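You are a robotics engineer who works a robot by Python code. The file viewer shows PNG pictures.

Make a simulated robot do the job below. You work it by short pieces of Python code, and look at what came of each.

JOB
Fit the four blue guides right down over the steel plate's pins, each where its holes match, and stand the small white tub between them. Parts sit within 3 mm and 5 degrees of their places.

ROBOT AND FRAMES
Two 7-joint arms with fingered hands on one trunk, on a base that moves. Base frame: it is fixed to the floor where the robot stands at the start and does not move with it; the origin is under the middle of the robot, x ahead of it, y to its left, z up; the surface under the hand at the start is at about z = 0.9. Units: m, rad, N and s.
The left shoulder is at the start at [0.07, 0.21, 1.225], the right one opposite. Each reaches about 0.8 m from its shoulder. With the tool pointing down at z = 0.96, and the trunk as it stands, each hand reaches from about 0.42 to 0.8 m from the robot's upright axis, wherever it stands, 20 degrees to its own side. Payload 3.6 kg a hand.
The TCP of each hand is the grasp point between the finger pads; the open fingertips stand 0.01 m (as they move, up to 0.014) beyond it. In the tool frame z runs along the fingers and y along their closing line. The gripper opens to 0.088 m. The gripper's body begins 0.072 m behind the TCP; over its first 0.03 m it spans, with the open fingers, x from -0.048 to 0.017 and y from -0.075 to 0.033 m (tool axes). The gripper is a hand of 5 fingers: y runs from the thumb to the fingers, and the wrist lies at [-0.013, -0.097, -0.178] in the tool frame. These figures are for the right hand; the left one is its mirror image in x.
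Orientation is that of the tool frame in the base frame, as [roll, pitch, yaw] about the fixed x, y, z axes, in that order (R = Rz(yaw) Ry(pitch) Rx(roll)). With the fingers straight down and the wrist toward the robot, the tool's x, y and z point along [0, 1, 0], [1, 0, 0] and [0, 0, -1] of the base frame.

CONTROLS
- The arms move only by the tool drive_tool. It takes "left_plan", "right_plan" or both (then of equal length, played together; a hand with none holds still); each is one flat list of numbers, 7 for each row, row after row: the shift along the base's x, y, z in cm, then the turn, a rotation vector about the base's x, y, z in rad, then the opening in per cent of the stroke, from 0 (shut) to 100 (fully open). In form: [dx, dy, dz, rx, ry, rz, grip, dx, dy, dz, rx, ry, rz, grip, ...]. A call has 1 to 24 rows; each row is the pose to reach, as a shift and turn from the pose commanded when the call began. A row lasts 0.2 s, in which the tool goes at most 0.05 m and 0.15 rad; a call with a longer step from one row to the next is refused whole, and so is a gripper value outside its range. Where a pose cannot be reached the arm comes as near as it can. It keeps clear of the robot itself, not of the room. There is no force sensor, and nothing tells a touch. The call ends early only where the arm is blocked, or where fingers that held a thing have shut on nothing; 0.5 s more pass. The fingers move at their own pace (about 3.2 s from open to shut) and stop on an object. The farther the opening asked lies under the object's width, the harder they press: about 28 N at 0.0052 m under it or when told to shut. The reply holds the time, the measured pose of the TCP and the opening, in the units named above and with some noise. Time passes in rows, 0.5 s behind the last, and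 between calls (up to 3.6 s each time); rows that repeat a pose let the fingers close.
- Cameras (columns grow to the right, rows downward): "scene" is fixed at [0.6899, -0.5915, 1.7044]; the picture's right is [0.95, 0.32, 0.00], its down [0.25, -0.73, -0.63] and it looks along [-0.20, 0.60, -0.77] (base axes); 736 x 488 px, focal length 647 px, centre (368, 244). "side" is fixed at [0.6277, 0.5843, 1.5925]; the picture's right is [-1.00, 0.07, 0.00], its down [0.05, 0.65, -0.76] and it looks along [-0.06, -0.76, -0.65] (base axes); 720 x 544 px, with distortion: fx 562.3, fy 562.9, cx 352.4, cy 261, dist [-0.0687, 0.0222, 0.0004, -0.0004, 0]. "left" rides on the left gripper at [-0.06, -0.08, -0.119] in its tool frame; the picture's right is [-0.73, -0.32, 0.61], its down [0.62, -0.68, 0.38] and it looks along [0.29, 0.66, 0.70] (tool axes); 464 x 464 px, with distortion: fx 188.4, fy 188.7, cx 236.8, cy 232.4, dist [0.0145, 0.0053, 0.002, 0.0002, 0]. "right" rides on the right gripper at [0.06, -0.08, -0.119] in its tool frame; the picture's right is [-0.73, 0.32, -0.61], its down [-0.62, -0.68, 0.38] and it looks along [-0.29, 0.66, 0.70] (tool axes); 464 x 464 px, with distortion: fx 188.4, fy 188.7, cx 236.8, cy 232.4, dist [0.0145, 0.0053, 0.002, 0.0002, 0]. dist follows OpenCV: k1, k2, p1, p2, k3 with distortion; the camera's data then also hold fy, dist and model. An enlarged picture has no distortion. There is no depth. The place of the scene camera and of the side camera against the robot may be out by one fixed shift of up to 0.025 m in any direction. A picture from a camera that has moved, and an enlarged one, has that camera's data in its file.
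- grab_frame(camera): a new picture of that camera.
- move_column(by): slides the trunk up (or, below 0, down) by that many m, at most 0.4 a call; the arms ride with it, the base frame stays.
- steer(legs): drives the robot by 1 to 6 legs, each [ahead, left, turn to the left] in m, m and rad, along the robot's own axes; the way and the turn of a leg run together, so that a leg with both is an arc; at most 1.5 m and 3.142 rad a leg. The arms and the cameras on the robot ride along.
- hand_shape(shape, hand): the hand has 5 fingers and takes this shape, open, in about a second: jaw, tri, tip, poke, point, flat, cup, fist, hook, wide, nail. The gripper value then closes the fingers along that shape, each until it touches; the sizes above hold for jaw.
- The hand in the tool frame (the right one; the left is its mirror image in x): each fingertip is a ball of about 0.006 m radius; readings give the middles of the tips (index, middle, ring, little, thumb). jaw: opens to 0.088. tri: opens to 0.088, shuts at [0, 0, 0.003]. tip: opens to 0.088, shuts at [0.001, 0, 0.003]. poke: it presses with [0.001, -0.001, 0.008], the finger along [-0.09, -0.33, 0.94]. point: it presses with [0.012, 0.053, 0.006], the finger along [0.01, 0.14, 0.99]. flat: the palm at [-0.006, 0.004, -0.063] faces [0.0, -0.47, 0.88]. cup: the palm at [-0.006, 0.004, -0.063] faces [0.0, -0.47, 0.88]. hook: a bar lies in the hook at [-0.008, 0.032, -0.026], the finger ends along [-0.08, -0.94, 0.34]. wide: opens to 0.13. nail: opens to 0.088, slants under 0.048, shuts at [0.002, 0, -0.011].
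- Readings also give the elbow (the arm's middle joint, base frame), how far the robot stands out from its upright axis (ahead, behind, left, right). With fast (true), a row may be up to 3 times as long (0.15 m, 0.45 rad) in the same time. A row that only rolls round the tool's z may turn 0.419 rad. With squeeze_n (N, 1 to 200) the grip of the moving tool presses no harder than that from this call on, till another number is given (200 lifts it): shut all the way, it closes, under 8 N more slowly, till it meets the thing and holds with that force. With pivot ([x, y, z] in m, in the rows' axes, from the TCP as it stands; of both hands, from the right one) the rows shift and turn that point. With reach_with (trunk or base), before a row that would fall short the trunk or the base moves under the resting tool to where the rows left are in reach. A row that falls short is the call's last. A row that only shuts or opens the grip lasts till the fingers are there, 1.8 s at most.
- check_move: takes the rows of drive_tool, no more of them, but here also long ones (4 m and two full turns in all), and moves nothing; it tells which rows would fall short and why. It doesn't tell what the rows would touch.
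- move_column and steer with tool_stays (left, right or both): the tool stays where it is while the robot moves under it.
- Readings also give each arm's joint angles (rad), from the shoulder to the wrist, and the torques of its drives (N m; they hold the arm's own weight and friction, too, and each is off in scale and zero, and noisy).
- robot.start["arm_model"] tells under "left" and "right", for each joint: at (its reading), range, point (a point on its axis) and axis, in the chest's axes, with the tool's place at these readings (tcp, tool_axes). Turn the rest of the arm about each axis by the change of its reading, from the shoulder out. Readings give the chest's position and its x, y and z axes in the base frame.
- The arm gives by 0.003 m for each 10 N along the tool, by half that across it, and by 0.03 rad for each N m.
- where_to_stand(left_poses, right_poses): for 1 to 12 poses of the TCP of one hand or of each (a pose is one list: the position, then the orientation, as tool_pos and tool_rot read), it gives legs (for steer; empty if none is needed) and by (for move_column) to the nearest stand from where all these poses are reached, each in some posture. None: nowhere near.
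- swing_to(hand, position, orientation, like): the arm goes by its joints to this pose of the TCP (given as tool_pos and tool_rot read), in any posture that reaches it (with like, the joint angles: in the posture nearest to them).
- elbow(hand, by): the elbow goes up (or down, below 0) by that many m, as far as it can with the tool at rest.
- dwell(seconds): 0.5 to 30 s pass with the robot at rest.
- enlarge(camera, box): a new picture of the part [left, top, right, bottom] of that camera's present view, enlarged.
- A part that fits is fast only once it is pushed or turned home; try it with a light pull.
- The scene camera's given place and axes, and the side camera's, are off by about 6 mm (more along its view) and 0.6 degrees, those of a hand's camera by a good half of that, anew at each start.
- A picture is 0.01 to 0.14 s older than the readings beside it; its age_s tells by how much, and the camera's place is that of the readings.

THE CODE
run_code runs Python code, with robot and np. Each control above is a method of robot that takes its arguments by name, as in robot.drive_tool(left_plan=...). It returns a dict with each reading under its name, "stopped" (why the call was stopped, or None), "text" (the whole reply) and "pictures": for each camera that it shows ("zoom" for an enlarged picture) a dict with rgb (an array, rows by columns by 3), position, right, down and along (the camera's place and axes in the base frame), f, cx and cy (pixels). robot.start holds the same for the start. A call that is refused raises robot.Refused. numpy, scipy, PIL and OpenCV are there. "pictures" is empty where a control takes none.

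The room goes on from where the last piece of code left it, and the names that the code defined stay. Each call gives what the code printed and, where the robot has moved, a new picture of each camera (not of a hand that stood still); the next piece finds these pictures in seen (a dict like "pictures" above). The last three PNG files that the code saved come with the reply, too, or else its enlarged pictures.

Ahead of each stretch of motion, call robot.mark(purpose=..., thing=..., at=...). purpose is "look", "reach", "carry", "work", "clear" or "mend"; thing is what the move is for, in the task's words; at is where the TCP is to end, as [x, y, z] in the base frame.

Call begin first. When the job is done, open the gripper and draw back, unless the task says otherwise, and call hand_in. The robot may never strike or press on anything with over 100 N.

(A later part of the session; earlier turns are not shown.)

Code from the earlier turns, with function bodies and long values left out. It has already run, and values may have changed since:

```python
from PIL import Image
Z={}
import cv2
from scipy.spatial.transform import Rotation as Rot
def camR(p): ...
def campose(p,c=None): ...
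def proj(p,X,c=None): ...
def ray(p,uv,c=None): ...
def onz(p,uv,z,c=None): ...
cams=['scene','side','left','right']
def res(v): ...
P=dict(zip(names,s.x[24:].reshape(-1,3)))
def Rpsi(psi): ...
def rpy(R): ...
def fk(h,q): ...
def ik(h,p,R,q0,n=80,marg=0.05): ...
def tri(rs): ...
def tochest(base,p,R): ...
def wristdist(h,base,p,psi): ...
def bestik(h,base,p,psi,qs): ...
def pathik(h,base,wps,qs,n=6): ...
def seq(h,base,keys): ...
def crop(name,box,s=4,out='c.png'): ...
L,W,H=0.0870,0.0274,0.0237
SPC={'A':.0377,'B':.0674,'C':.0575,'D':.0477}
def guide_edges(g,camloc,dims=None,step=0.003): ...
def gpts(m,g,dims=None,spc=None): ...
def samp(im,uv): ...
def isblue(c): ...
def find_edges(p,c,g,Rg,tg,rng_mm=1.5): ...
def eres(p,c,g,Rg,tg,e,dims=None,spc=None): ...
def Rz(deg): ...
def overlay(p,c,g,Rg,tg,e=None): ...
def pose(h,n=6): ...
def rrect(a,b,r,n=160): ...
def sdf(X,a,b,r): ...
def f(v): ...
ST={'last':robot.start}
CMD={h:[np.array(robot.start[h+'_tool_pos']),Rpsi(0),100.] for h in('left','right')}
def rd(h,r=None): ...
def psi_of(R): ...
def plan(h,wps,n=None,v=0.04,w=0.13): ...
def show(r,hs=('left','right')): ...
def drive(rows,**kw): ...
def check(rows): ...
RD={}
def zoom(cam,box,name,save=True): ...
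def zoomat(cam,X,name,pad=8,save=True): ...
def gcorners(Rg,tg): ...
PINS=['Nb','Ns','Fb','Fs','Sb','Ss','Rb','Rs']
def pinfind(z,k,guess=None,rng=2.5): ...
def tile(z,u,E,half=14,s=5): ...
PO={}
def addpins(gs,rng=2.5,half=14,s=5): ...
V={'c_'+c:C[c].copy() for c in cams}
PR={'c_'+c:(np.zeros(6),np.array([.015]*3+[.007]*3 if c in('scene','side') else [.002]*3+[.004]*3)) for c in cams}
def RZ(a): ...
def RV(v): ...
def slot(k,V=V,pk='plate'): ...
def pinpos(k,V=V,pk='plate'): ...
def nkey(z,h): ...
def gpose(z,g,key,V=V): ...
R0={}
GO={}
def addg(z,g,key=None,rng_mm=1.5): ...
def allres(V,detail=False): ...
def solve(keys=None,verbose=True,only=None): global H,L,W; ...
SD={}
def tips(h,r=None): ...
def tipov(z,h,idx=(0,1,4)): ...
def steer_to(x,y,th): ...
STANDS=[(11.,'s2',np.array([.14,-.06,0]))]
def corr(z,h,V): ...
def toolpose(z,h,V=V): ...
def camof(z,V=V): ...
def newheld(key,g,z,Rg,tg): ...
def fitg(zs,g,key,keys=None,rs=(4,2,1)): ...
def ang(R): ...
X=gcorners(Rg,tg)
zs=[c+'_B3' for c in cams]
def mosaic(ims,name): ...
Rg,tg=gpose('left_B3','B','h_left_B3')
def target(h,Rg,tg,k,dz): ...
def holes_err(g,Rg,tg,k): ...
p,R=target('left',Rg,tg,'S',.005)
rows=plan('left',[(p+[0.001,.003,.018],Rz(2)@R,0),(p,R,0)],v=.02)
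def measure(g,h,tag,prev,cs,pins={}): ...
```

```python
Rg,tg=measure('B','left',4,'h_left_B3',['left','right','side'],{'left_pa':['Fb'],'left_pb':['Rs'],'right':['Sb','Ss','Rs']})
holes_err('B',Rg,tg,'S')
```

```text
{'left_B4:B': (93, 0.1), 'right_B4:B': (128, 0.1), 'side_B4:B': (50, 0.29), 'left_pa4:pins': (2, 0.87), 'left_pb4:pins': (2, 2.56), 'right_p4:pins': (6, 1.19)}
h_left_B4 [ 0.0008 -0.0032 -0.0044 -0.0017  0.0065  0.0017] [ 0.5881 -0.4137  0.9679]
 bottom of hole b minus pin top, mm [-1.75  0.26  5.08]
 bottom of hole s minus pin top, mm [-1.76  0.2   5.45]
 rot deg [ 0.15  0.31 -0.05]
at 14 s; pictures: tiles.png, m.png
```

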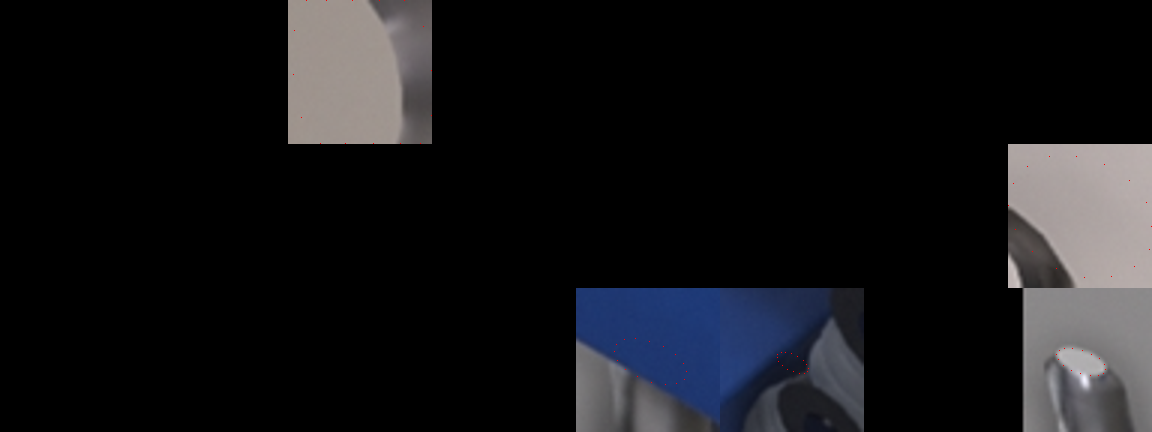

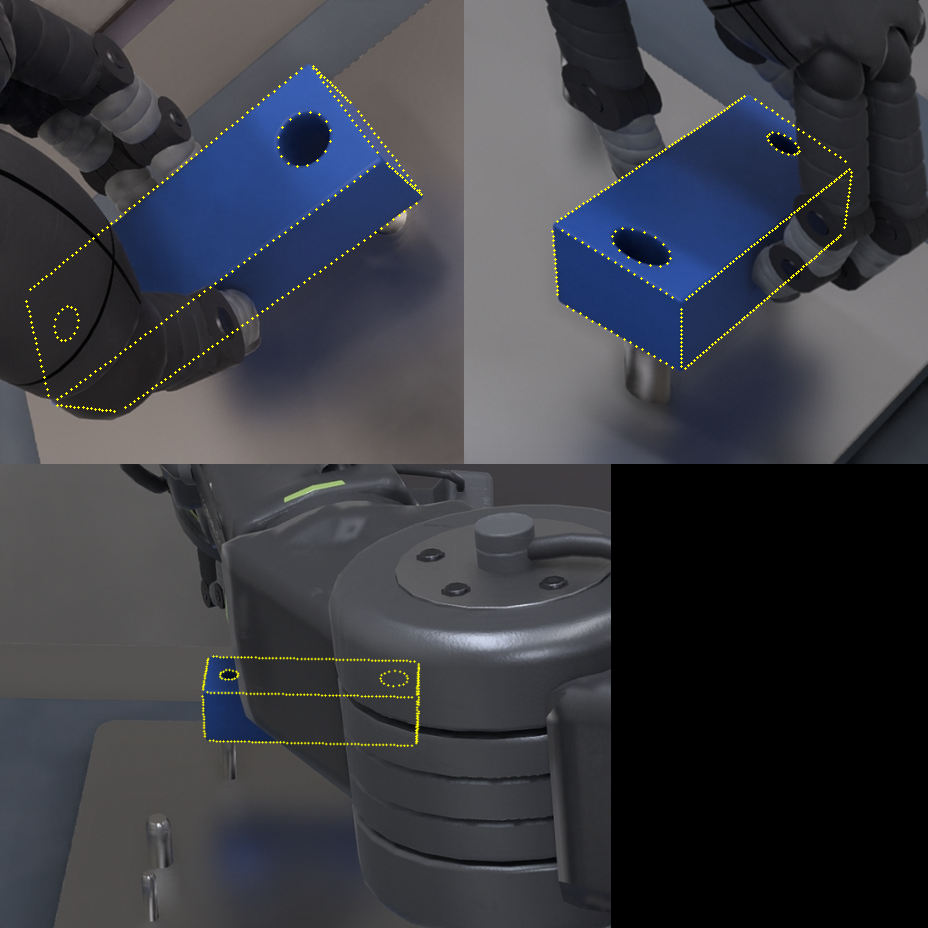

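```python
def pinfind(z,k,guess=None,rng=4):
    p=camof(z); r=.0035 if k[1]=='b' else .0019; pxmm=p['f']/((P[k]-p['position'])@p['along'])/1000
    a=np.linspace(0,2*np.pi,32,endpoint=False); u0=proj(p,P[k])[0]; E=proj(p,P[k]+r*np.c_[np.cos(a),np.sin(a),0*a])-u0
    d=np.roll(E,-1,0)-np.roll(E,1,0); n=np.c_[d[:,1],-d[:,0]]; n/=np.linalg.norm(n,axis=1)[:,None]; n*=np.sign((n*E).sum())
    if guess is not None: u0=np.array(guess,float)
    im=p['rgb'].astype(np.float32); w=max(.9,.3*pxmm)
    for s in(np.linspace(-rng,rng,41)*pxmm,np.linspace(-.3,.3,21)*pxmm):
        O=np.stack(np.meshgrid(s,s),-1).reshape(-1,1,2)+u0
        inn=samp(im,O+E-w*n).mean(-1); out=samp(im,O+E+w*n).mean(-1); mid=samp(im,O+.4*E).mean(-1); m=mid.mean(1,keepdims=True)
        sc=np.sqrt(np.abs(out-m)).mean(1)-1.3*np.sqrt(np.abs(inn-m)).mean(1)-.5*np.sqrt(np.abs(mid-m)).mean(1)
        wt=np.exp((sc-sc.max())/.15)*(np.linalg.norm(O[:,0]-O[sc.argmax(),0],axis=1)<.5*pxmm); u0=(O[:,0]*wt[:,None]).sum(0)/wt.sum()
    return u0,E
def addpins(gs,rng=4,**kw):
    ts=[]
    for z,o in gs.items():
        PO[z]={}
        for k in o:
            u,E=pinfind(z,k,o[k],min(rng,4)); PO[z][k]=u; half=int(np.abs(E).max()*2+4); x0,y0=int(u[0])-half,int(u[1])-half; s=80/half
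            im=np.array(Image.fromarray(Z[z]['rgb']).crop((x0,y0,x0+2*half,y0+2*half)).resize((160,160),Image.BICUBIC))
            for e in (E[::2]+u-[x0,y0])*s: cv2.circle(im,(int(e[0]),int(e[1])),1,(255,0,0),-1)
            e=(proj(camof(z),P[k])[0]-[x0,y0])*s; cv2.circle(im,(int(e[0]),int(e[1])),2,(0,255,0),-1)
            cv2.putText(im,z+k,(2,12),0,.4,(255,255,0)); ts.append(im)
    while len(ts)%6: ts.append(ts[0]*0)
    Image.fromarray(np.vstack([np.hstack(ts[i:i+6]) for i in range(0,len(ts),6)])).save('tiles.png')
V['n_left_14.3']=np.zeros(6)
addpins({'left_pa4':{'Fb':None},'left_pb4':{'Rs':None},'right_p4':{'Rs':None},'side_B4':{'Fb':None,'Fs':None}})
mosaic([Z['left_pa4']['rgb'],Z['left_pb4']['rgb']],'m.png')
solve(only='4'); Rg,tg=gpose('left_B4','B','h_left_B4'); holes_err('B',Rg,tg,'S')
for k in V: print(k,V[k])
```

```text
{'left_B4:B': (93, 0.07), 'right_B4:B': (128, 0.11), 'side_B4:B': (50, 0.11), 'left_pa4:pins': (2, 0.04), 'left_pb4:pins': (2, 0.14), 'right_p4:pins': (2, 0.04), 'side_B4:pins': (4, 0.13)}
 bottom of hole b minus pin top, mm [-2.13  0.12  5.33]
 bottom of hole s minus pin top, mm [-2.12  0.17  5.49]
 rot deg [0.16 0.14 0.05]
c_scene [ 0.0065 -0.0042  0.0187 -0.     -0.0062 -0.0044]
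c_side [ 0.0056  0.0082 -0.0055 -0.0074  0.0016  0.0004]
c_left [-0.0036 -0.0004  0.0042  0.0017 -0.0024  0.0024]
c_right [ 0.0002 -0.002  -0.0002  0.0016  0.0045 -0.0054]
gA [ 0.702  -0.1458 -0.1294]
gB [ 0.5423 -0.028  -1.1561]
gC [ 0.6474  0.1753 -1.5668]
gD [ 0.7815  0.1652 -0.0944]
ztop [0.931]
dims [0.0874 0.0276 0.0233]
spc [0.0379 0.0679 0.0579 0.048 ]
plate [ 0.5998 -0.333   0.9392 -0.1067]
pd [0.0569 0.0818]
n_left_0.0 [ 0.0001  0.0003 -0.0002 -0.001  -0.0007 -0.0004]
n_right_0.0 [ 0.0002  0.0004  0.0003  0.0004 -0.0005  0.0006]
n_left_4.1 [-0.0004  0.0003 -0.0005  0.0006  0.0008  0.0005]
n_right_4.1 [-0.0001 -0.0003 -0.0002 -0.0003  0.0002 -0.0008]
s2 [-0.0008  0.0015 -0.0003]
n_left_7.5 [ 0.0001 -0.0007 -0.0002  0.0001  0.0002 -0.0002]
h_left_B2 [ 0.001  -0.0021 -0.0059  0.007   0.0047 -0.0069]
n_left_12.0 [ 0.0005  0.0001  0.0002 -0.0003 -0.0001 -0.0001]
h_left_B3 [-0.0006 -0.0021 -0.0052 -0.0073 -0.0061  0.0021]
n_right_12.0 [-0.0001  0.0003 -0.0001  0.0003  0.0001  0.0012]
n_left_14.3 [-0.0004 -0.0001  0.0006  0.0003 -0.0002  0.0002]
h_left_B4 [ 0.0004 -0.0022 -0.0043 -0.002   0.0035  0.0003]
n_right_14.3 [-0.     -0.0003 -0.     -0.0007  0.0002 -0.0008]
at 14 s; pictures: tiles.png, m.png
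```

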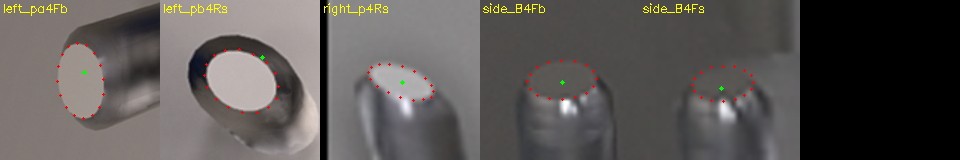

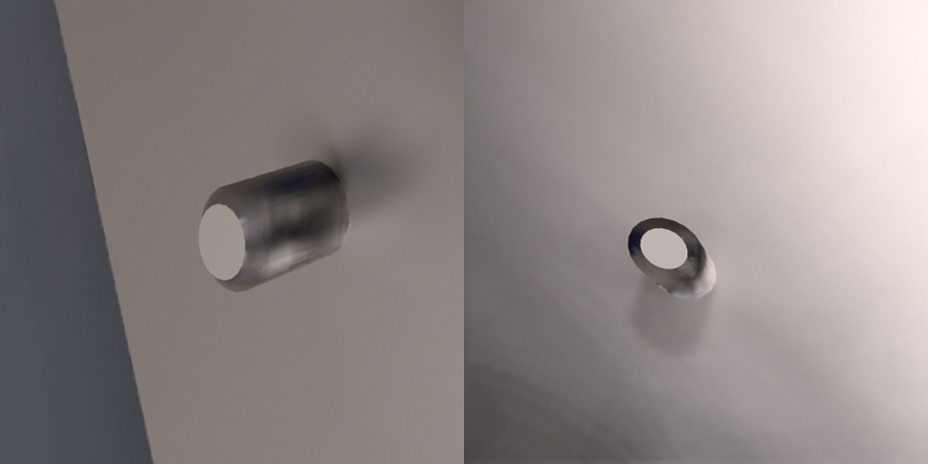

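```python
print(ST['last']['left_fingertips'])
p,R=target('left',Rg,tg,'S',.0008)
r=drive({'left':plan('left',[(p,R,0)],n=2)}); print(r['left_fingertips'])
Rg,tg=measure('B','left',5,'h_left_B4',['left','right','side'],{'left_pa':['Fb'],'left_pb':['Rs'],'right':['Rs','Fb']})
holes_err('B',Rg,tg,'S')
for z in('left_B3','left_B4','left_B5'):
    p_,R_=rd('left',RD[z]); print(R_.T@(Z[z]['position']-p_),Z[z]['age_s'])
```

```text
[[-0.007, 0.015, 0.0027], [0.0068, 0.016, 0.0031], [0.0213, -0.0035, -0.0546], [0.0305, -0.0057, -0.0585], [0.0003, -0.0186, 0.0026]]
t 15.4 stopped None base [0.1406, -0.0598, -0.385] chest [0.1389, -0.0592, 1.2249]
left [ 0.592  -0.4182  0.9585] psi -96.42 err mm [-0.2  0.6  1. ] rot err deg [0.13 0.15 0.22] w 0.0193 
  q [1.429, -0.049, -1.651, 0.983, 1.705, -0.819, -0.353] tq [17.58, -1.79, 5.36, 0.26, 0.23, 0.4, -0.06] elbow [0.5425, -0.0393, 1.181]
["left joints allow a turn about the tool's z of: [0.349, -1.571]"]
[[-0.007, 0.015, 0.0027], [0.0068, 0.016, 0.0031], [0.0213, -0.0035, -0.0546], [0.0305, -0.0057, -0.0585], [0.0003, -0.0186, 0.0026]]
{'left_B5:B': (86, 0.09), 'right_B5:B': (122, 0.1), 'side_B5:B': (52, 0.2), 'left_pa5:pins': (2, 0.33), 'left_pb5:pins': (2, 0.05), 'right_p5:pins': (4, 1.0)}
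h_left_B5 [ 0.001  -0.0042 -0.004  -0.0042  0.0051  0.0002] [ 0.5911 -0.4143  0.9628]
 bottom of hole b minus pin top, mm [ 0.   -0.11  0.17]
 bottom of hole s minus pin top, mm [0.03 0.09 0.38]
 rot deg [0.1  0.18 0.17]
[-0.0598 -0.0793 -0.1192] 0.112
[-0.0587 -0.0796 -0.1179] 0.125
[-0.0585 -0.0814 -0.1178] 0.112
at 15 s; pictures: scene, left, side, tiles.png, m.png
```

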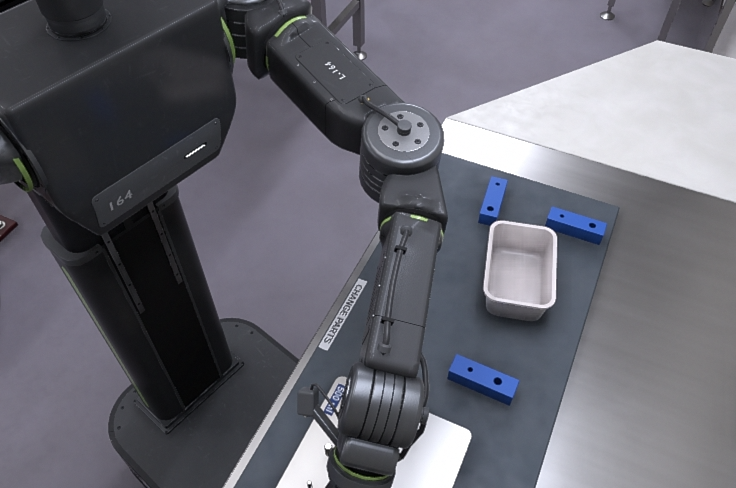

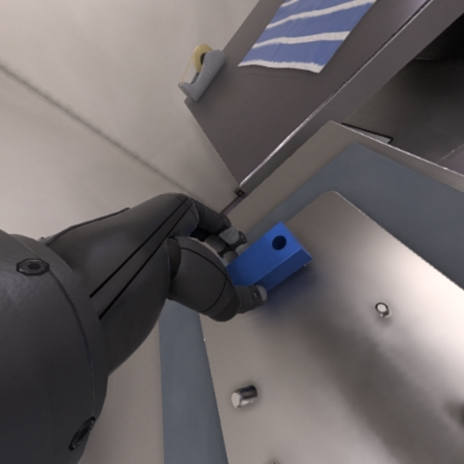

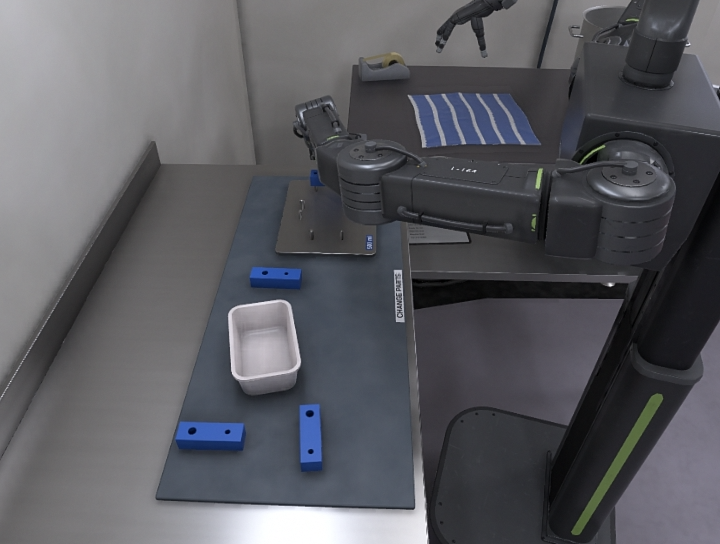

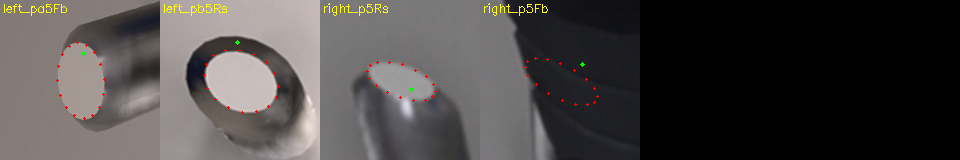

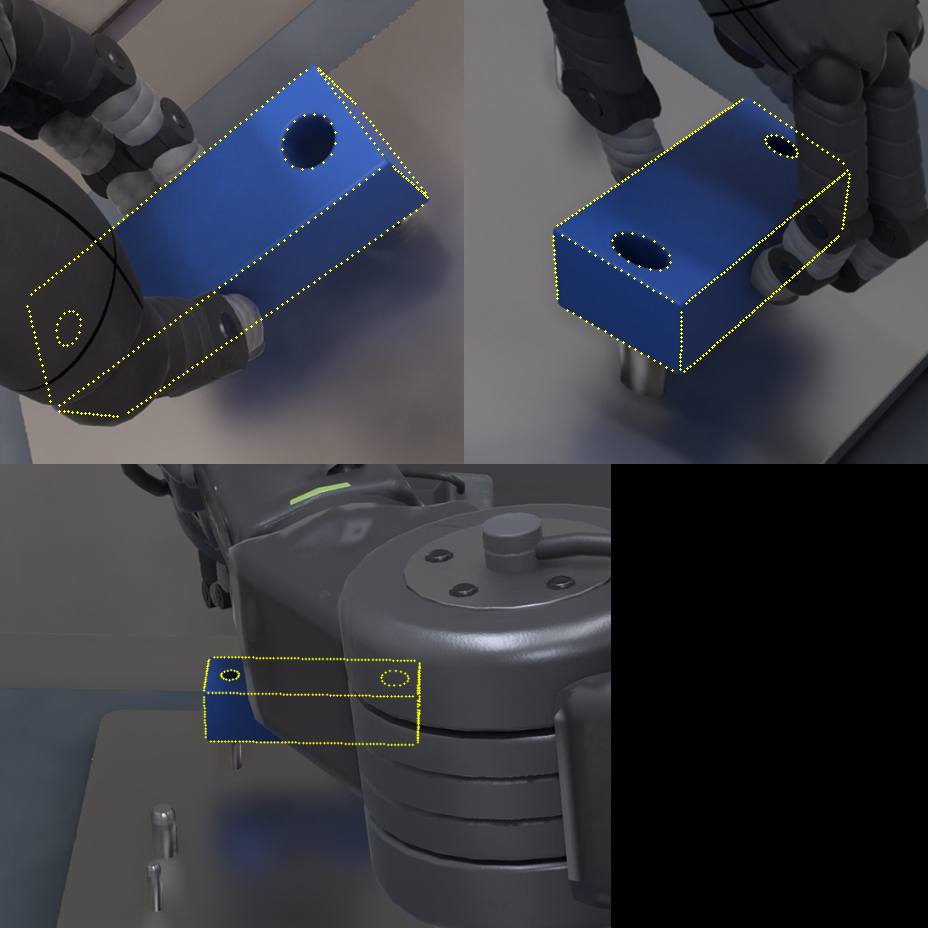

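```python
PO['right_p5'].pop('Fb')
NS=np.array([.0007]*3+[.0018]*3)
for k in PR:
    if k.startswith('n_'): PR[k]=(np.zeros(6),NS)
def nkey(z,h):
    k='n_%s_%s'%(h,RD.get(z,robot.start)['time'])
    if k not in V: V[k]=np.zeros(6); PR[k]=(np.zeros(6),NS)
    return k
solve(only='5'); Rg,tg=gpose('left_B5','B','h_left_B5'); holes_err('B',Rg,tg,'S'); print(V['plate'],V['s2'],V['ztop'])
p,R=target('left',Rg,tg,'S',-.0235); d=p-CMD['left'][0]; print(d)
if np.linalg.norm(d[:2])<.0008:
    robot.mark(purpose='work',thing='blue guide with the widest hole spacing',at=[float(x) for x in p])
    r=drive({'left':plan('left',[(p,CMD['left'][1],0)],n=8)}); print(r['left_fingertips'])
    Rg,tg=measure('B','left',6,'h_left_B5',['left','right','side'],{'left_pa':['Fb'],'left_pb':['Rs'],'right':['Rs']})
    holes_err('B',Rg,tg,'S')
```

```text
{'left_B5:B': (86, 0.07), 'right_B5:B': (122, 0.09), 'side_B5:B': (52, 0.09), 'left_pa5:pins': (2, 0.01), 'left_pb5:pins': (2, 0.01), 'right_p5:pins': (2, 0.04)}
 bottom of hole b minus pin top, mm [-0.19 -0.23  0.2 ]
 bottom of hole s minus pin top, mm [-0.17 -0.04  0.35]
 rot deg [0.08 0.12 0.16]
[ 0.6003 -0.3345  0.9383 -0.1074] [-0.001  -0.     -0.0009] [0.93]
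[ 0.0002  0.0001 -0.0238]
t 17.3 stopped None base [0.1406, -0.0598, -0.385] chest [0.1385, -0.0591, 1.225]
left [ 0.5927 -0.4185  0.9365] psi -96.42 err mm [0.3 0.2 2.8] rot err deg [0.13 0.15 0.22] w 0.0193 
  q [1.384, -0.063, -1.651, 0.946, 1.693, -0.798, -0.387] tq [14.57, -1.81, 3.73, 0.03, 0.01, 0.01, -0.11] elbow [0.5395, -0.0429, 1.1693]
["left joints allow a turn about the tool's z of: [0.349, -1.571]"]
[[-0.007, 0.015, 0.0027], [0.0068, 0.016, 0.0031], [0.0213, -0.0035, -0.0546], [0.0305, -0.0057, -0.0585], [0.0003, -0.0186, 0.0026]]
{'left_B6:B': (74, 0.06), 'right_B6:B': (100, 0.09), 'side_B6:B': (48, 0.1), 'left_pa6:pins': (2, 0.01), 'left_pb6:pins': (2, 0.01), 'right_p6:pins': (2, 0.03)}
h_left_B6 [ 0.0004 -0.003  -0.0039 -0.0052 -0.0009  0.0066] [ 0.5918 -0.4159  0.9407]
 bottom of hole b minus pin top, mm [  0.38   0.19 -21.04]
 bottom of hole s minus pin top, mm [  0.37   0.05 -20.92]
 rot deg [ 0.32  0.1  -0.12]
at 17 s; pictures: scene, left, side, tiles.png, m.png
```

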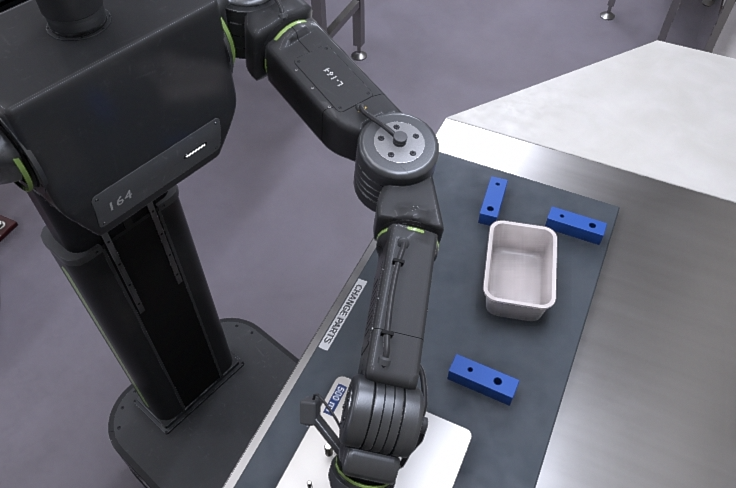

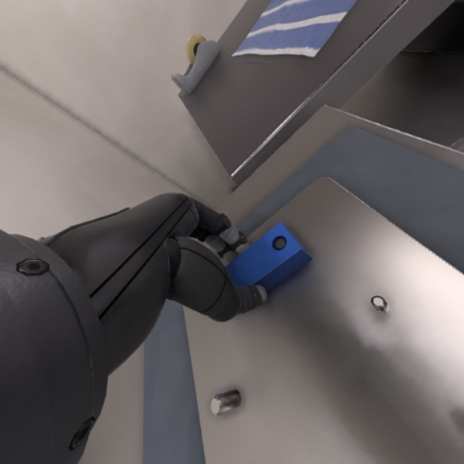

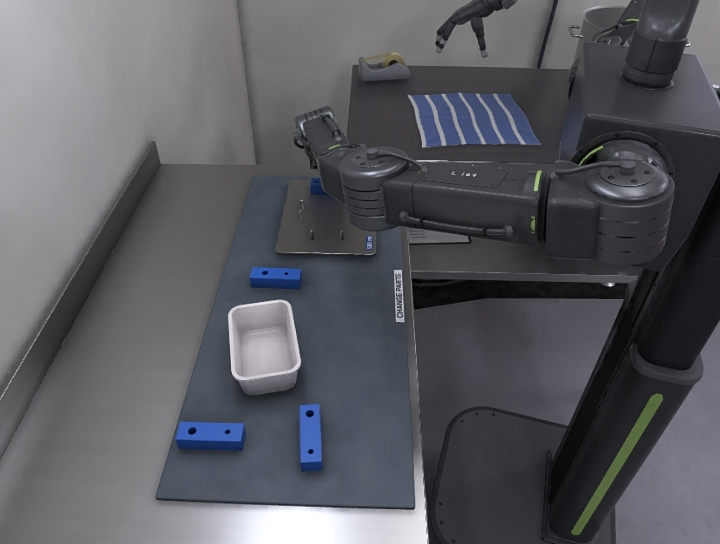

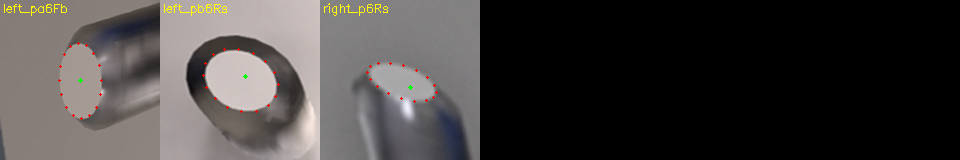

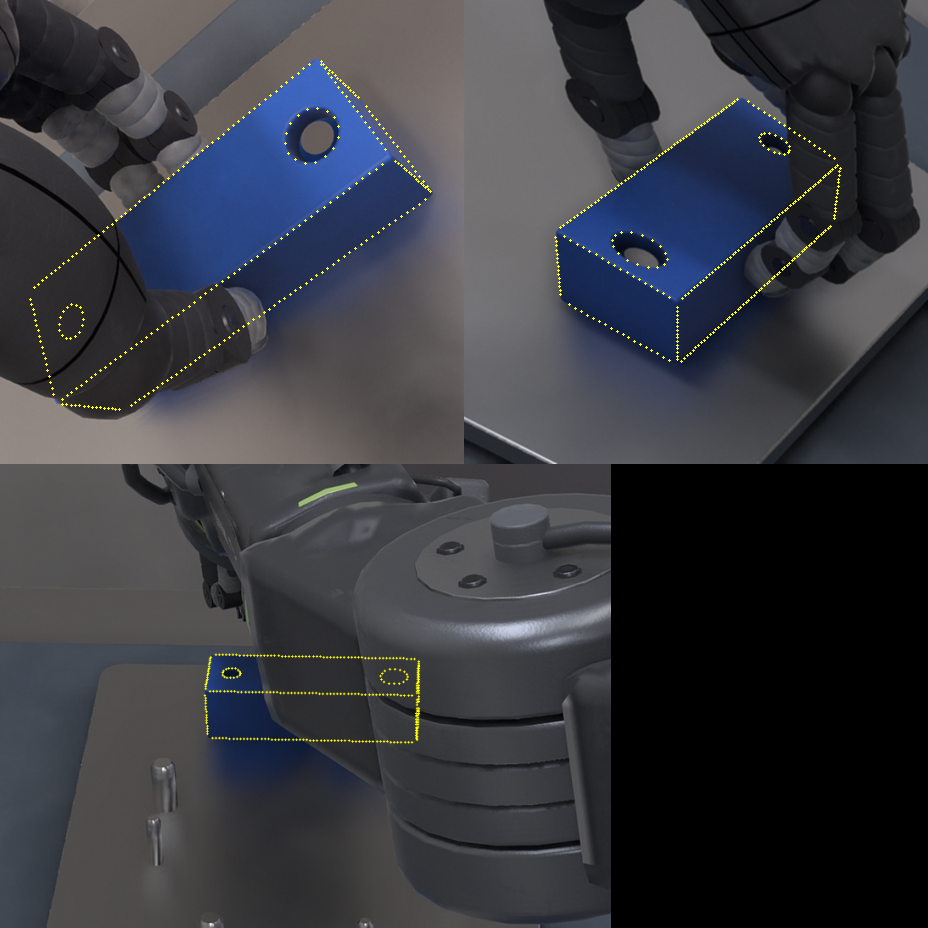

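```python
def release(h,g=56):
    return drive({h:np.array([[0,0,0,0,0,0,g]],float)})
def check_unmoved(g,cs,tag):
    key='g%s%s'%(g,tag); V[key]=V['g'+g].copy(); X=gcorners(*gpose(None,g,key)); zs=['%s_%s%s'%(c,g,tag) for c in cs]
    for z in zs: zoomat(z.split('_')[0],X,z,save=False)
    nk=[nkey(z,z.split('_')[0]) for z in zs if z.split('_')[0] in('left','right')]
    fitg(zs,g,key,keys=[key]+nk); solve([key]+nk,only=str(tag)); print(key,V[key],'change',V[key]-V['g'+g],[V[k] for k in nk])
    mosaic([overlay(camof(z),None,g,*gpose(z,g,key)) for z in zs],'m.png'); return V[key]
check_unmoved('D',['scene','side'],'6')
p0=CMD['left'][0]; psiD=np.degrees(V['gD'][2])-90; pD=np.r_[V['gD'][:2],0.975]
robot.mark(purpose='clear',thing='blue guide with the widest hole spacing',at=[float(x) for x in p0+[0,0,.04]])
release('left')
rows=plan('left',[(p0+[0,0,.04],CMD['left'][1],56),([.63,-.30,1.02],Rpsi(psiD),56),([.765,.11,1.02],Rpsi(psiD),56),(pD,Rpsi(psiD),56)],v=.045)
print(len(rows)); check({'left':rows}); check({'left':np.vstack([rows,rows[-1]-[0,0,5,0,0,0,0]])})
```

```text
{'left_B6:B': (74, 0.06), 'right_B6:B': (100, 0.09), 'side_B6:B': (48, 0.1), 'scene_D6:D': (147, 0.05), 'side_D6:D': (160, 0.03), 'left_pa6:pins': (2, 0.01), 'left_pb6:pins': (2, 0.01), 'right_p6:pins': (2, 0.03)}
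gD6 [ 0.7831  0.1658 -0.0961] change [ 0.     -0.     -0.0009] []
t 19.0 stopped None base [0.1406, -0.0598, -0.385] chest [0.1388, -0.0593, 1.2249]
left [ 0.5925 -0.4174  0.9345] psi -96.42 err mm [0.1 1.3 0.8] rot err deg [0.13 0.15 0.22] w 0.0496 
  q [1.382, -0.063, -1.653, 0.944, 1.691, -0.798, -0.387] tq [16.96, -1.93, 4.74, 0.32, 0.19, 0.3, -0.02] elbow [0.5414, -0.0418, 1.1663]
["left joints allow a turn about the tool's z of: [0.349, -1.571]"]
17
every row is in reach
left fingertips at the last pose, as now bent (base frame): [[0.772, 0.137, 0.972], [0.786, 0.136, 0.973], [0.804, 0.171, 1.024], [0.814, 0.171, 1.03], [0.786, 0.199, 0.973]]
every row is in reach
left fingertips at the last pose, as now bent (base frame): [[0.772, 0.137, 0.922], [0.786, 0.136, 0.923], [0.804, 0.171, 0.974], [0.814, 0.171, 0.98], [0.786, 0.199, 0.923]]
at 19 s; pictures: scene, left, side, m.png
```

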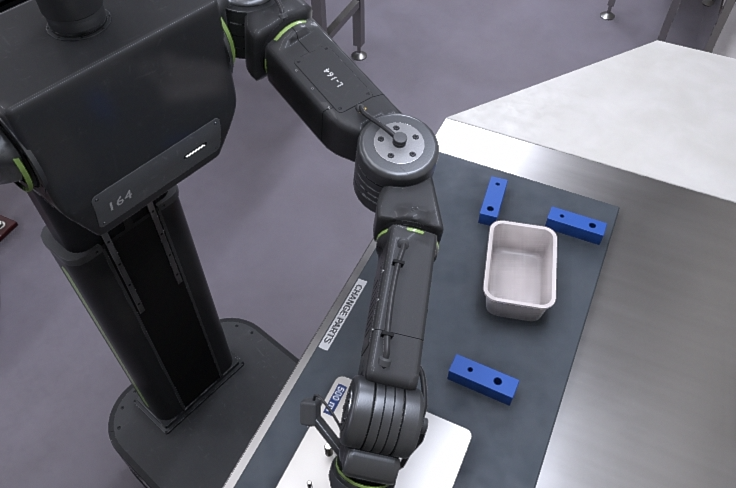

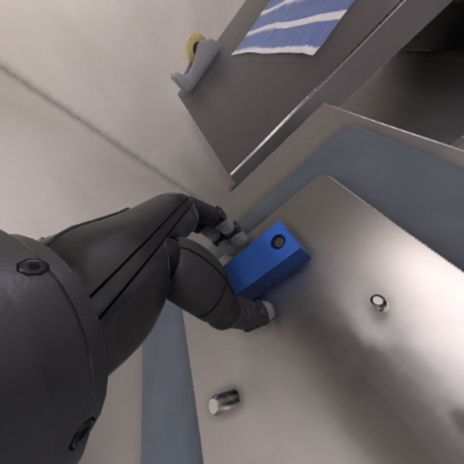

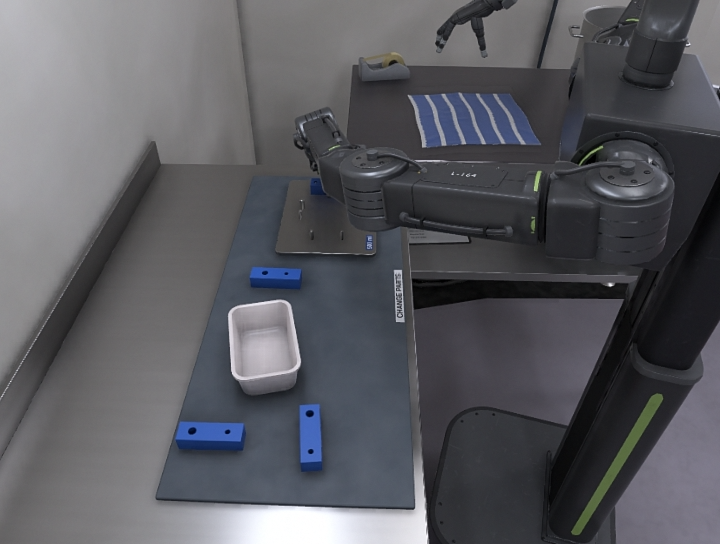

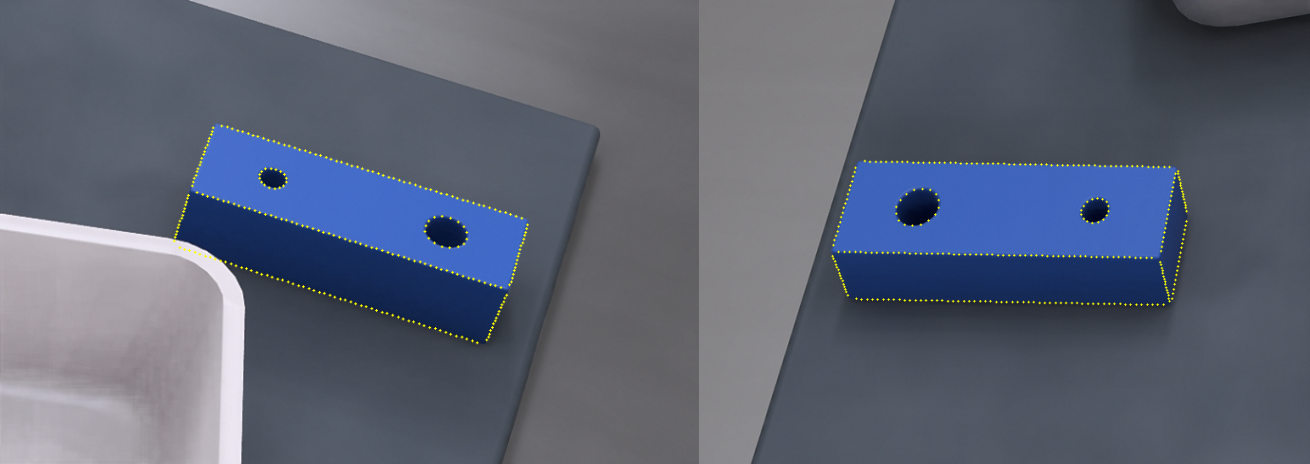

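```python
robot.mark(purpose='reach',thing='blue guide at the far left',at=[float(pD[0]),float(pD[1]),0.925])
r=drive({'left':rows})
check_unmoved('D',['scene','side','left'],'7')
```

```text
t 23.7 stopped None base [0.1406, -0.0598, -0.385] chest [0.139, -0.0569, 1.2253]
left [0.7817 0.1652 0.9772] psi -95.44 err mm [-1.4 -0.6  2.2] rot err deg [-0.02  0.17  0.01] w 0.0501 
  q [1.335, 1.168, -1.45, 1.058, 2.19, -1.363, -1.506] tq [11.61, 2.41, 5.03, 0.24, 0.49, -0.01, 0.01] elbow [0.5144, 0.3104, 1.1947]
["left joints allow a turn about the tool's z of: [0.0, -2.269]"]
{'scene_D7:D': (140, 0.05), 'side_D7:D': (80, 0.08), 'left_D7:D': (128, 0.04)}
gD7 [ 0.7832  0.1659 -0.0949] change [0.     0.     0.0003] [array([-0.0005,  0.0011,  0.0005,  0.0004, -0.0001, -0.0003])]
at 24 s; pictures: scene, left, side, m.png
```

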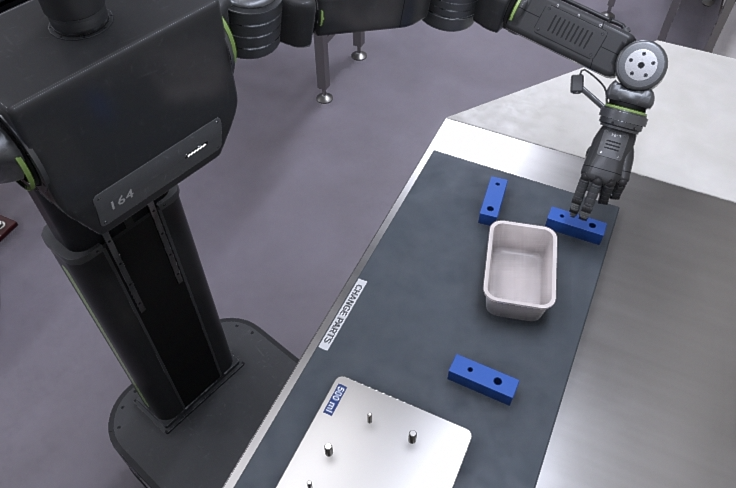

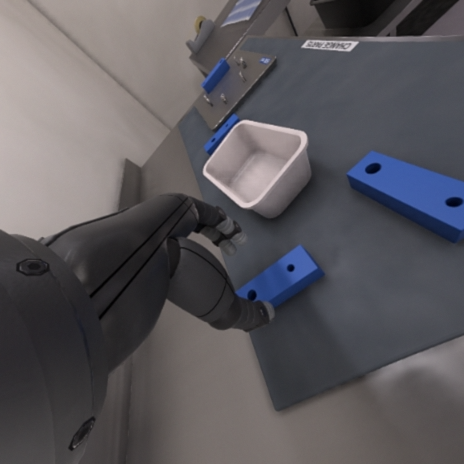

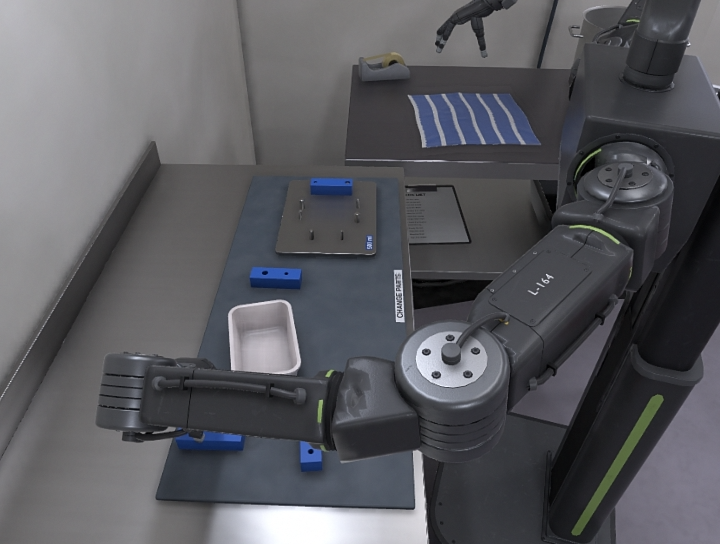

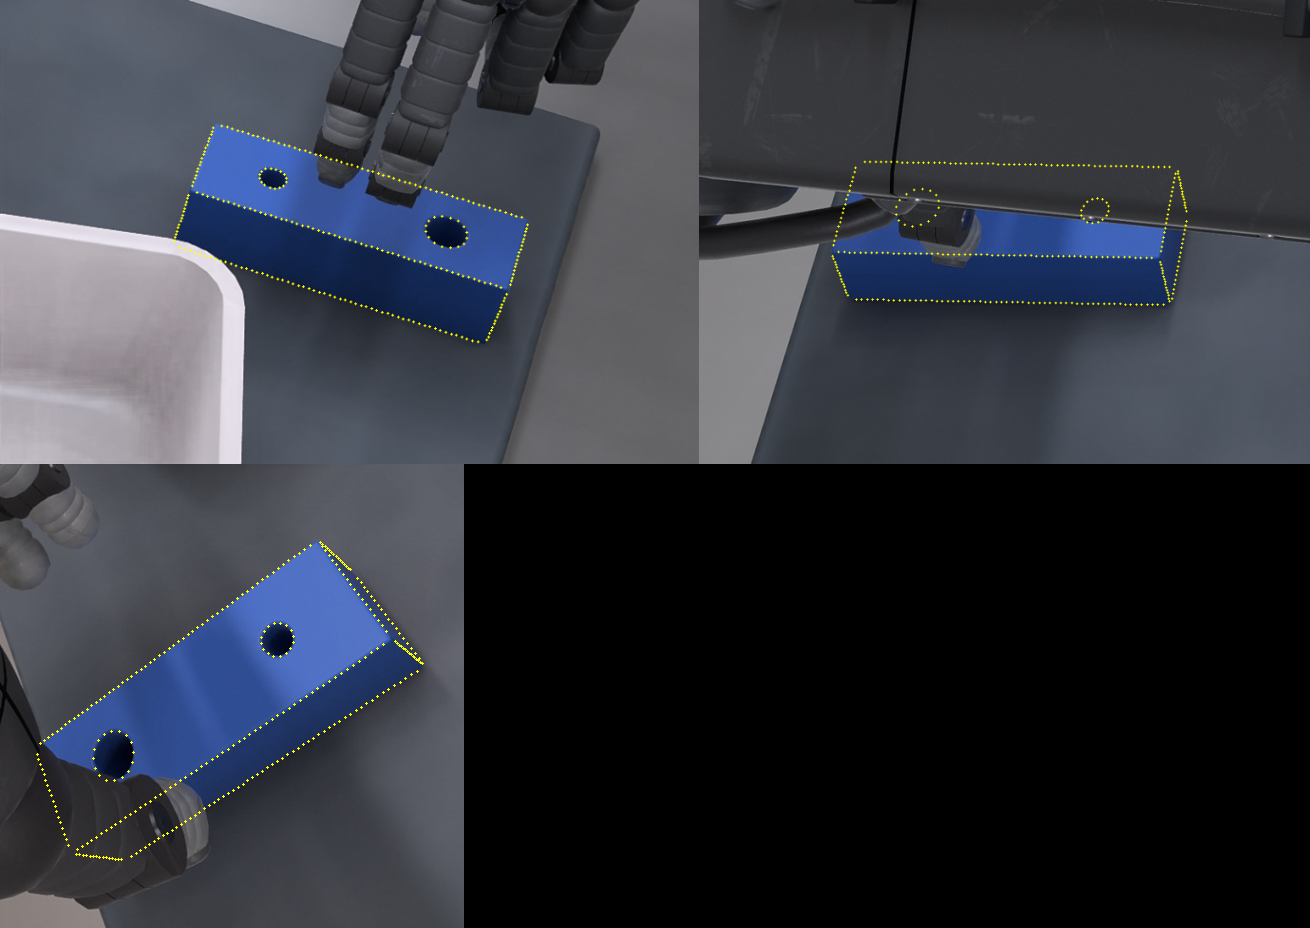

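```python
pg=np.r_[V['gD'][:2],0.9232]+Rpsi(psiD)@[0,.003,0]+[.0017,0,0]
rows=plan('left',[(pg,Rpsi(psiD),56)],v=0.022); rows=np.vstack([rows,np.r_[rows[-1,:6],0]])
r=drive({'left':rows},squeeze_n=20); print(r['left_fingertips'])
RD['left_D8']=r; newheld('h_left_D0','D','left_D8',*gpose(None,'D','gD'))
Rg,tg=measure('D','left',8,'h_left_D0',['left','scene','side']); print(ang(Rg))
p,R=target('left',Rg,tg,'R',.006); p0,Rc=CMD['left'][:2]
rows=plan('left',[(p0+[0,0,.06],Rc,0),([.745,.08,1.025],Rpsi(-83),0),(p+[.02,.05,.045],Rpsi(-12),0),(p,R,0)],v=.042)
print(rows.round(2)); check({'left':np.vstack([rows,rows[-1]-[0,0,3,0,0,0,0]])})
```

```text
t 26.9 stopped None base [0.1406, -0.0598, -0.385] chest [0.14, -0.0564, 1.2261]
left [0.7837 0.1644 0.9245] psi -95.44 err mm [-0.8  1.5  1.3] rot err deg [-0.02  0.17  0.01] w 0.0188 
  q [1.25, 1.108, -1.492, 0.97, 2.243, -1.285, -1.611] tq [12.67, 2.79, 4.65, -0.49, 0.47, -0.1, -0.06] elbow [0.5237, 0.2966, 1.1755]
["left joints allow a turn about the tool's z of: [0.175, -1.047]"]
[[-0.0081, 0.0153, 0.0038], [0.007, 0.0151, 0.0023], [0.0197, -0.0059, -0.0519], [0.0301, -0.0072, -0.056], [0.0, -0.0207, 0.003]]
numpy/_core/fromnumeric.py:3860: RuntimeWarning: Mean of empty slice.
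  return _methods._mean(a, axis=axis, dtype=dtype,
numpy/_core/_methods.py:144: RuntimeWarning: invalid value encountered in scalar divide
  ret = ret.dtype.type(ret / rcount)
{'left_D8:D': (94, 0.05), 'scene_D8:D': (102, 0.06), 'side_D8:D': (0, nan)}
h_left_D8 [ 0.0006 -0.0028 -0.0061 -0.0018  0.0012  0.0076] [0.783  0.1671 0.9312]
[-0.1  -0.06 -5.9 ]
[[  0.     0.     1.76   0.     0.     0.     0.  ]
 [  0.     0.     5.29   0.     0.     0.     0.  ]
 [ -1.03  -2.16   8.39  -0.    -0.     0.05   0.  ]
 [ -2.74  -5.75   9.81  -0.    -0.     0.15   0.  ]
 [ -4.56  -9.54  10.18  -0.    -0.     0.25   0.  ]
 [ -6.45 -13.33  10.15  -0.    -0.     0.38   0.  ]
 [ -8.34 -17.04  10.09  -0.    -0.     0.51   0.  ]
 [-10.17 -20.59   9.99   0.    -0.     0.64   0.  ]
 [-11.96 -24.05   9.87   0.    -0.     0.77   0.  ]
 [-13.73 -27.5    9.7    0.    -0.     0.9    0.  ]
 [-15.51 -30.98   9.49   0.    -0.     1.03   0.  ]
 [-17.3  -34.57   9.22   0.    -0.     1.16   0.  ]
 [-19.13 -38.35   8.87   0.    -0.     1.29   0.  ]
 [-20.9  -42.17   8.41   0.    -0.     1.41   0.  ]
 [-22.45 -45.8    7.16   0.     0.     1.5    0.  ]
 [-23.29 -47.93   4.84   0.     0.     1.55   0.  ]
 [-23.69 -48.97   3.65   0.     0.     1.57   0.  ]]
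every row is in reach
left fingertips at the last pose, as now bent (base frame): [[0.561, -0.335, 0.927], [0.562, -0.32, 0.928], [0.543, -0.305, 0.982], [0.543, -0.295, 0.987], [0.527, -0.324, 0.928]]
at 27 s; pictures: scene, left, side, m.png
```

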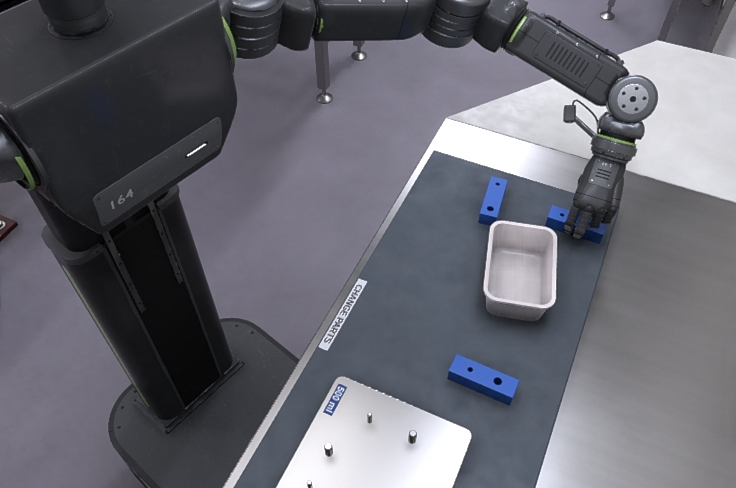

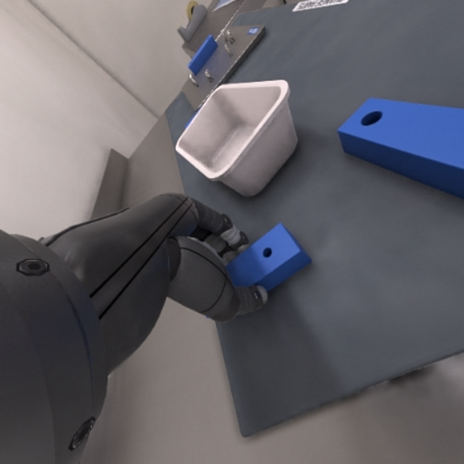

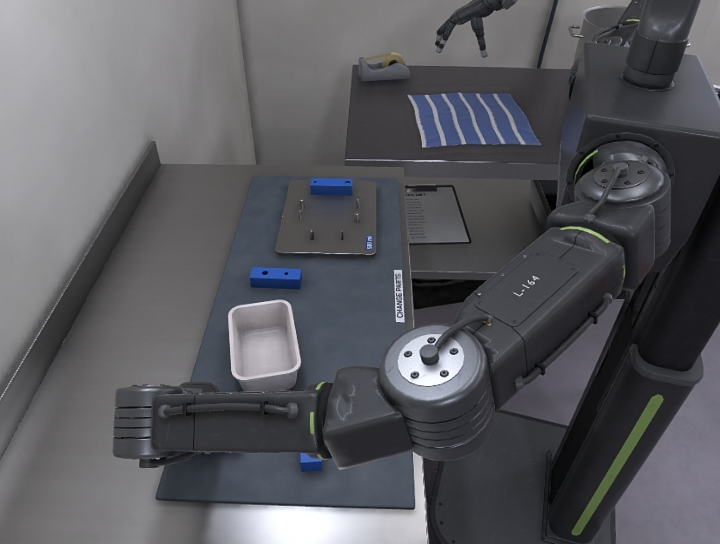

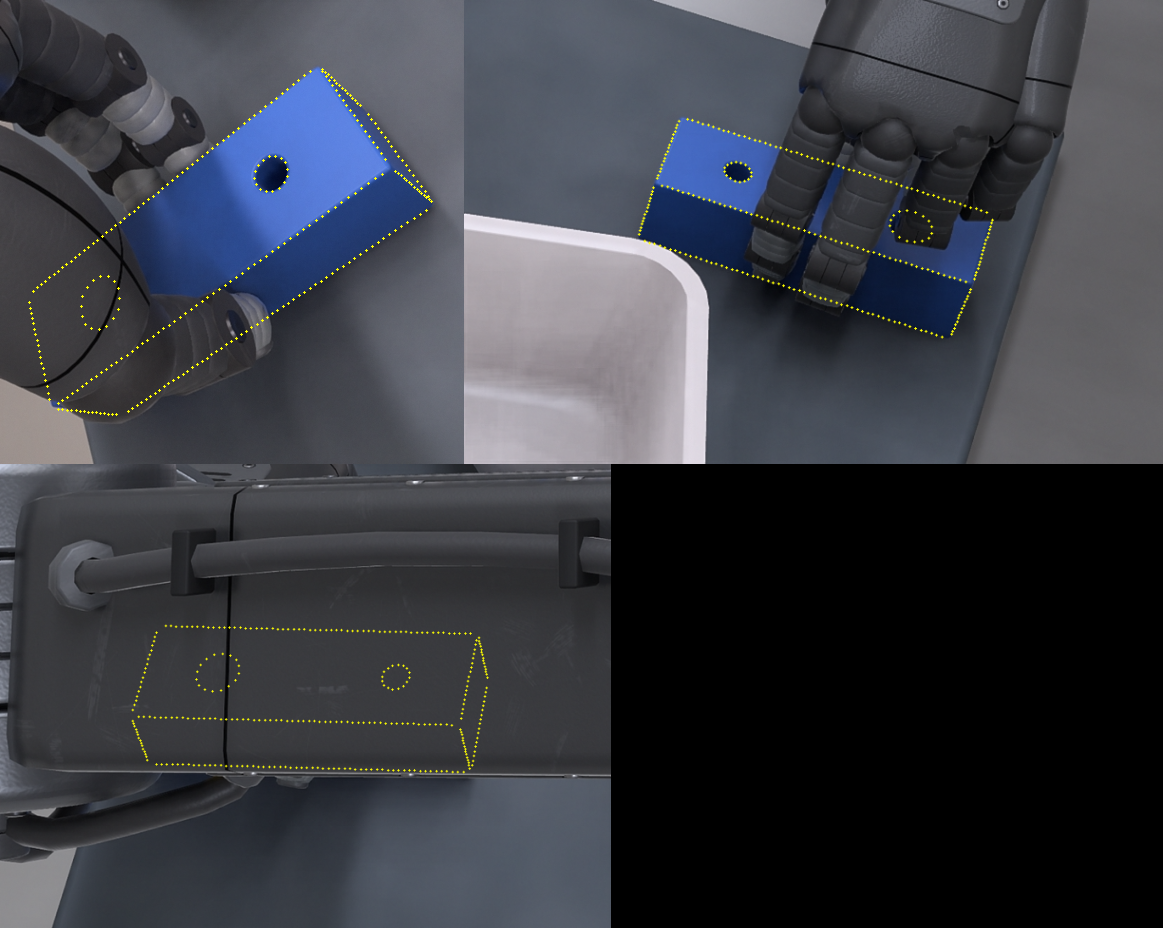

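```python
GO.pop(('side_D8','D','h_left_D8'))
robot.mark(purpose='carry',thing='blue guide for the near pins',at=[float(x) for x in p-[0,0,.027]])
r=drive({'left':rows})
Rg,tg=measure('D','left',9,'h_left_D8',['left','scene','side','right'],{'side':['Fb','Fs','Nb']}); holes_err('D',Rg,tg,'R')
```

```text
t 31.7 stopped None base [0.1406, -0.0598, -0.385] chest [0.1387, -0.0582, 1.2249]
left [ 0.5465 -0.3264  0.9629] psi -5.89 err mm [-1.2  0.4  3.2] rot err deg [-0.28  0.02 -0.18] w 0.0184 
  q [1.737, -0.089, -1.998, 1.625, 1.115, -1.407, 2.115] tq [14.88, 1.01, 5.06, -1.19, -0.42, -0.32, -0.01] elbow [0.5411, -0.0489, 1.2608]
["left joints allow a turn about the tool's z of: [1.396, -0.524]"]
{'left_D9:D': (79, 0.06), 'scene_D9:D': (58, 0.08), 'side_D9:D': (112, 0.18), 'right_D9:D': (38, 0.1), 'side_p9:pins': (6, 0.03)}
h_left_D9 [ 0.0015 -0.0016 -0.0054  0.0109  0.0158  0.0085] [ 0.5442 -0.3258  0.9678]
 bottom of hole b minus pin top, mm [0.81 2.83 6.39]
 bottom of hole s minus pin top, mm [0.25 2.9  5.73]
 rot deg [ 0.64 -0.79 -0.67]
at 32 s; pictures: scene, left, side, tiles.png, m.png
```

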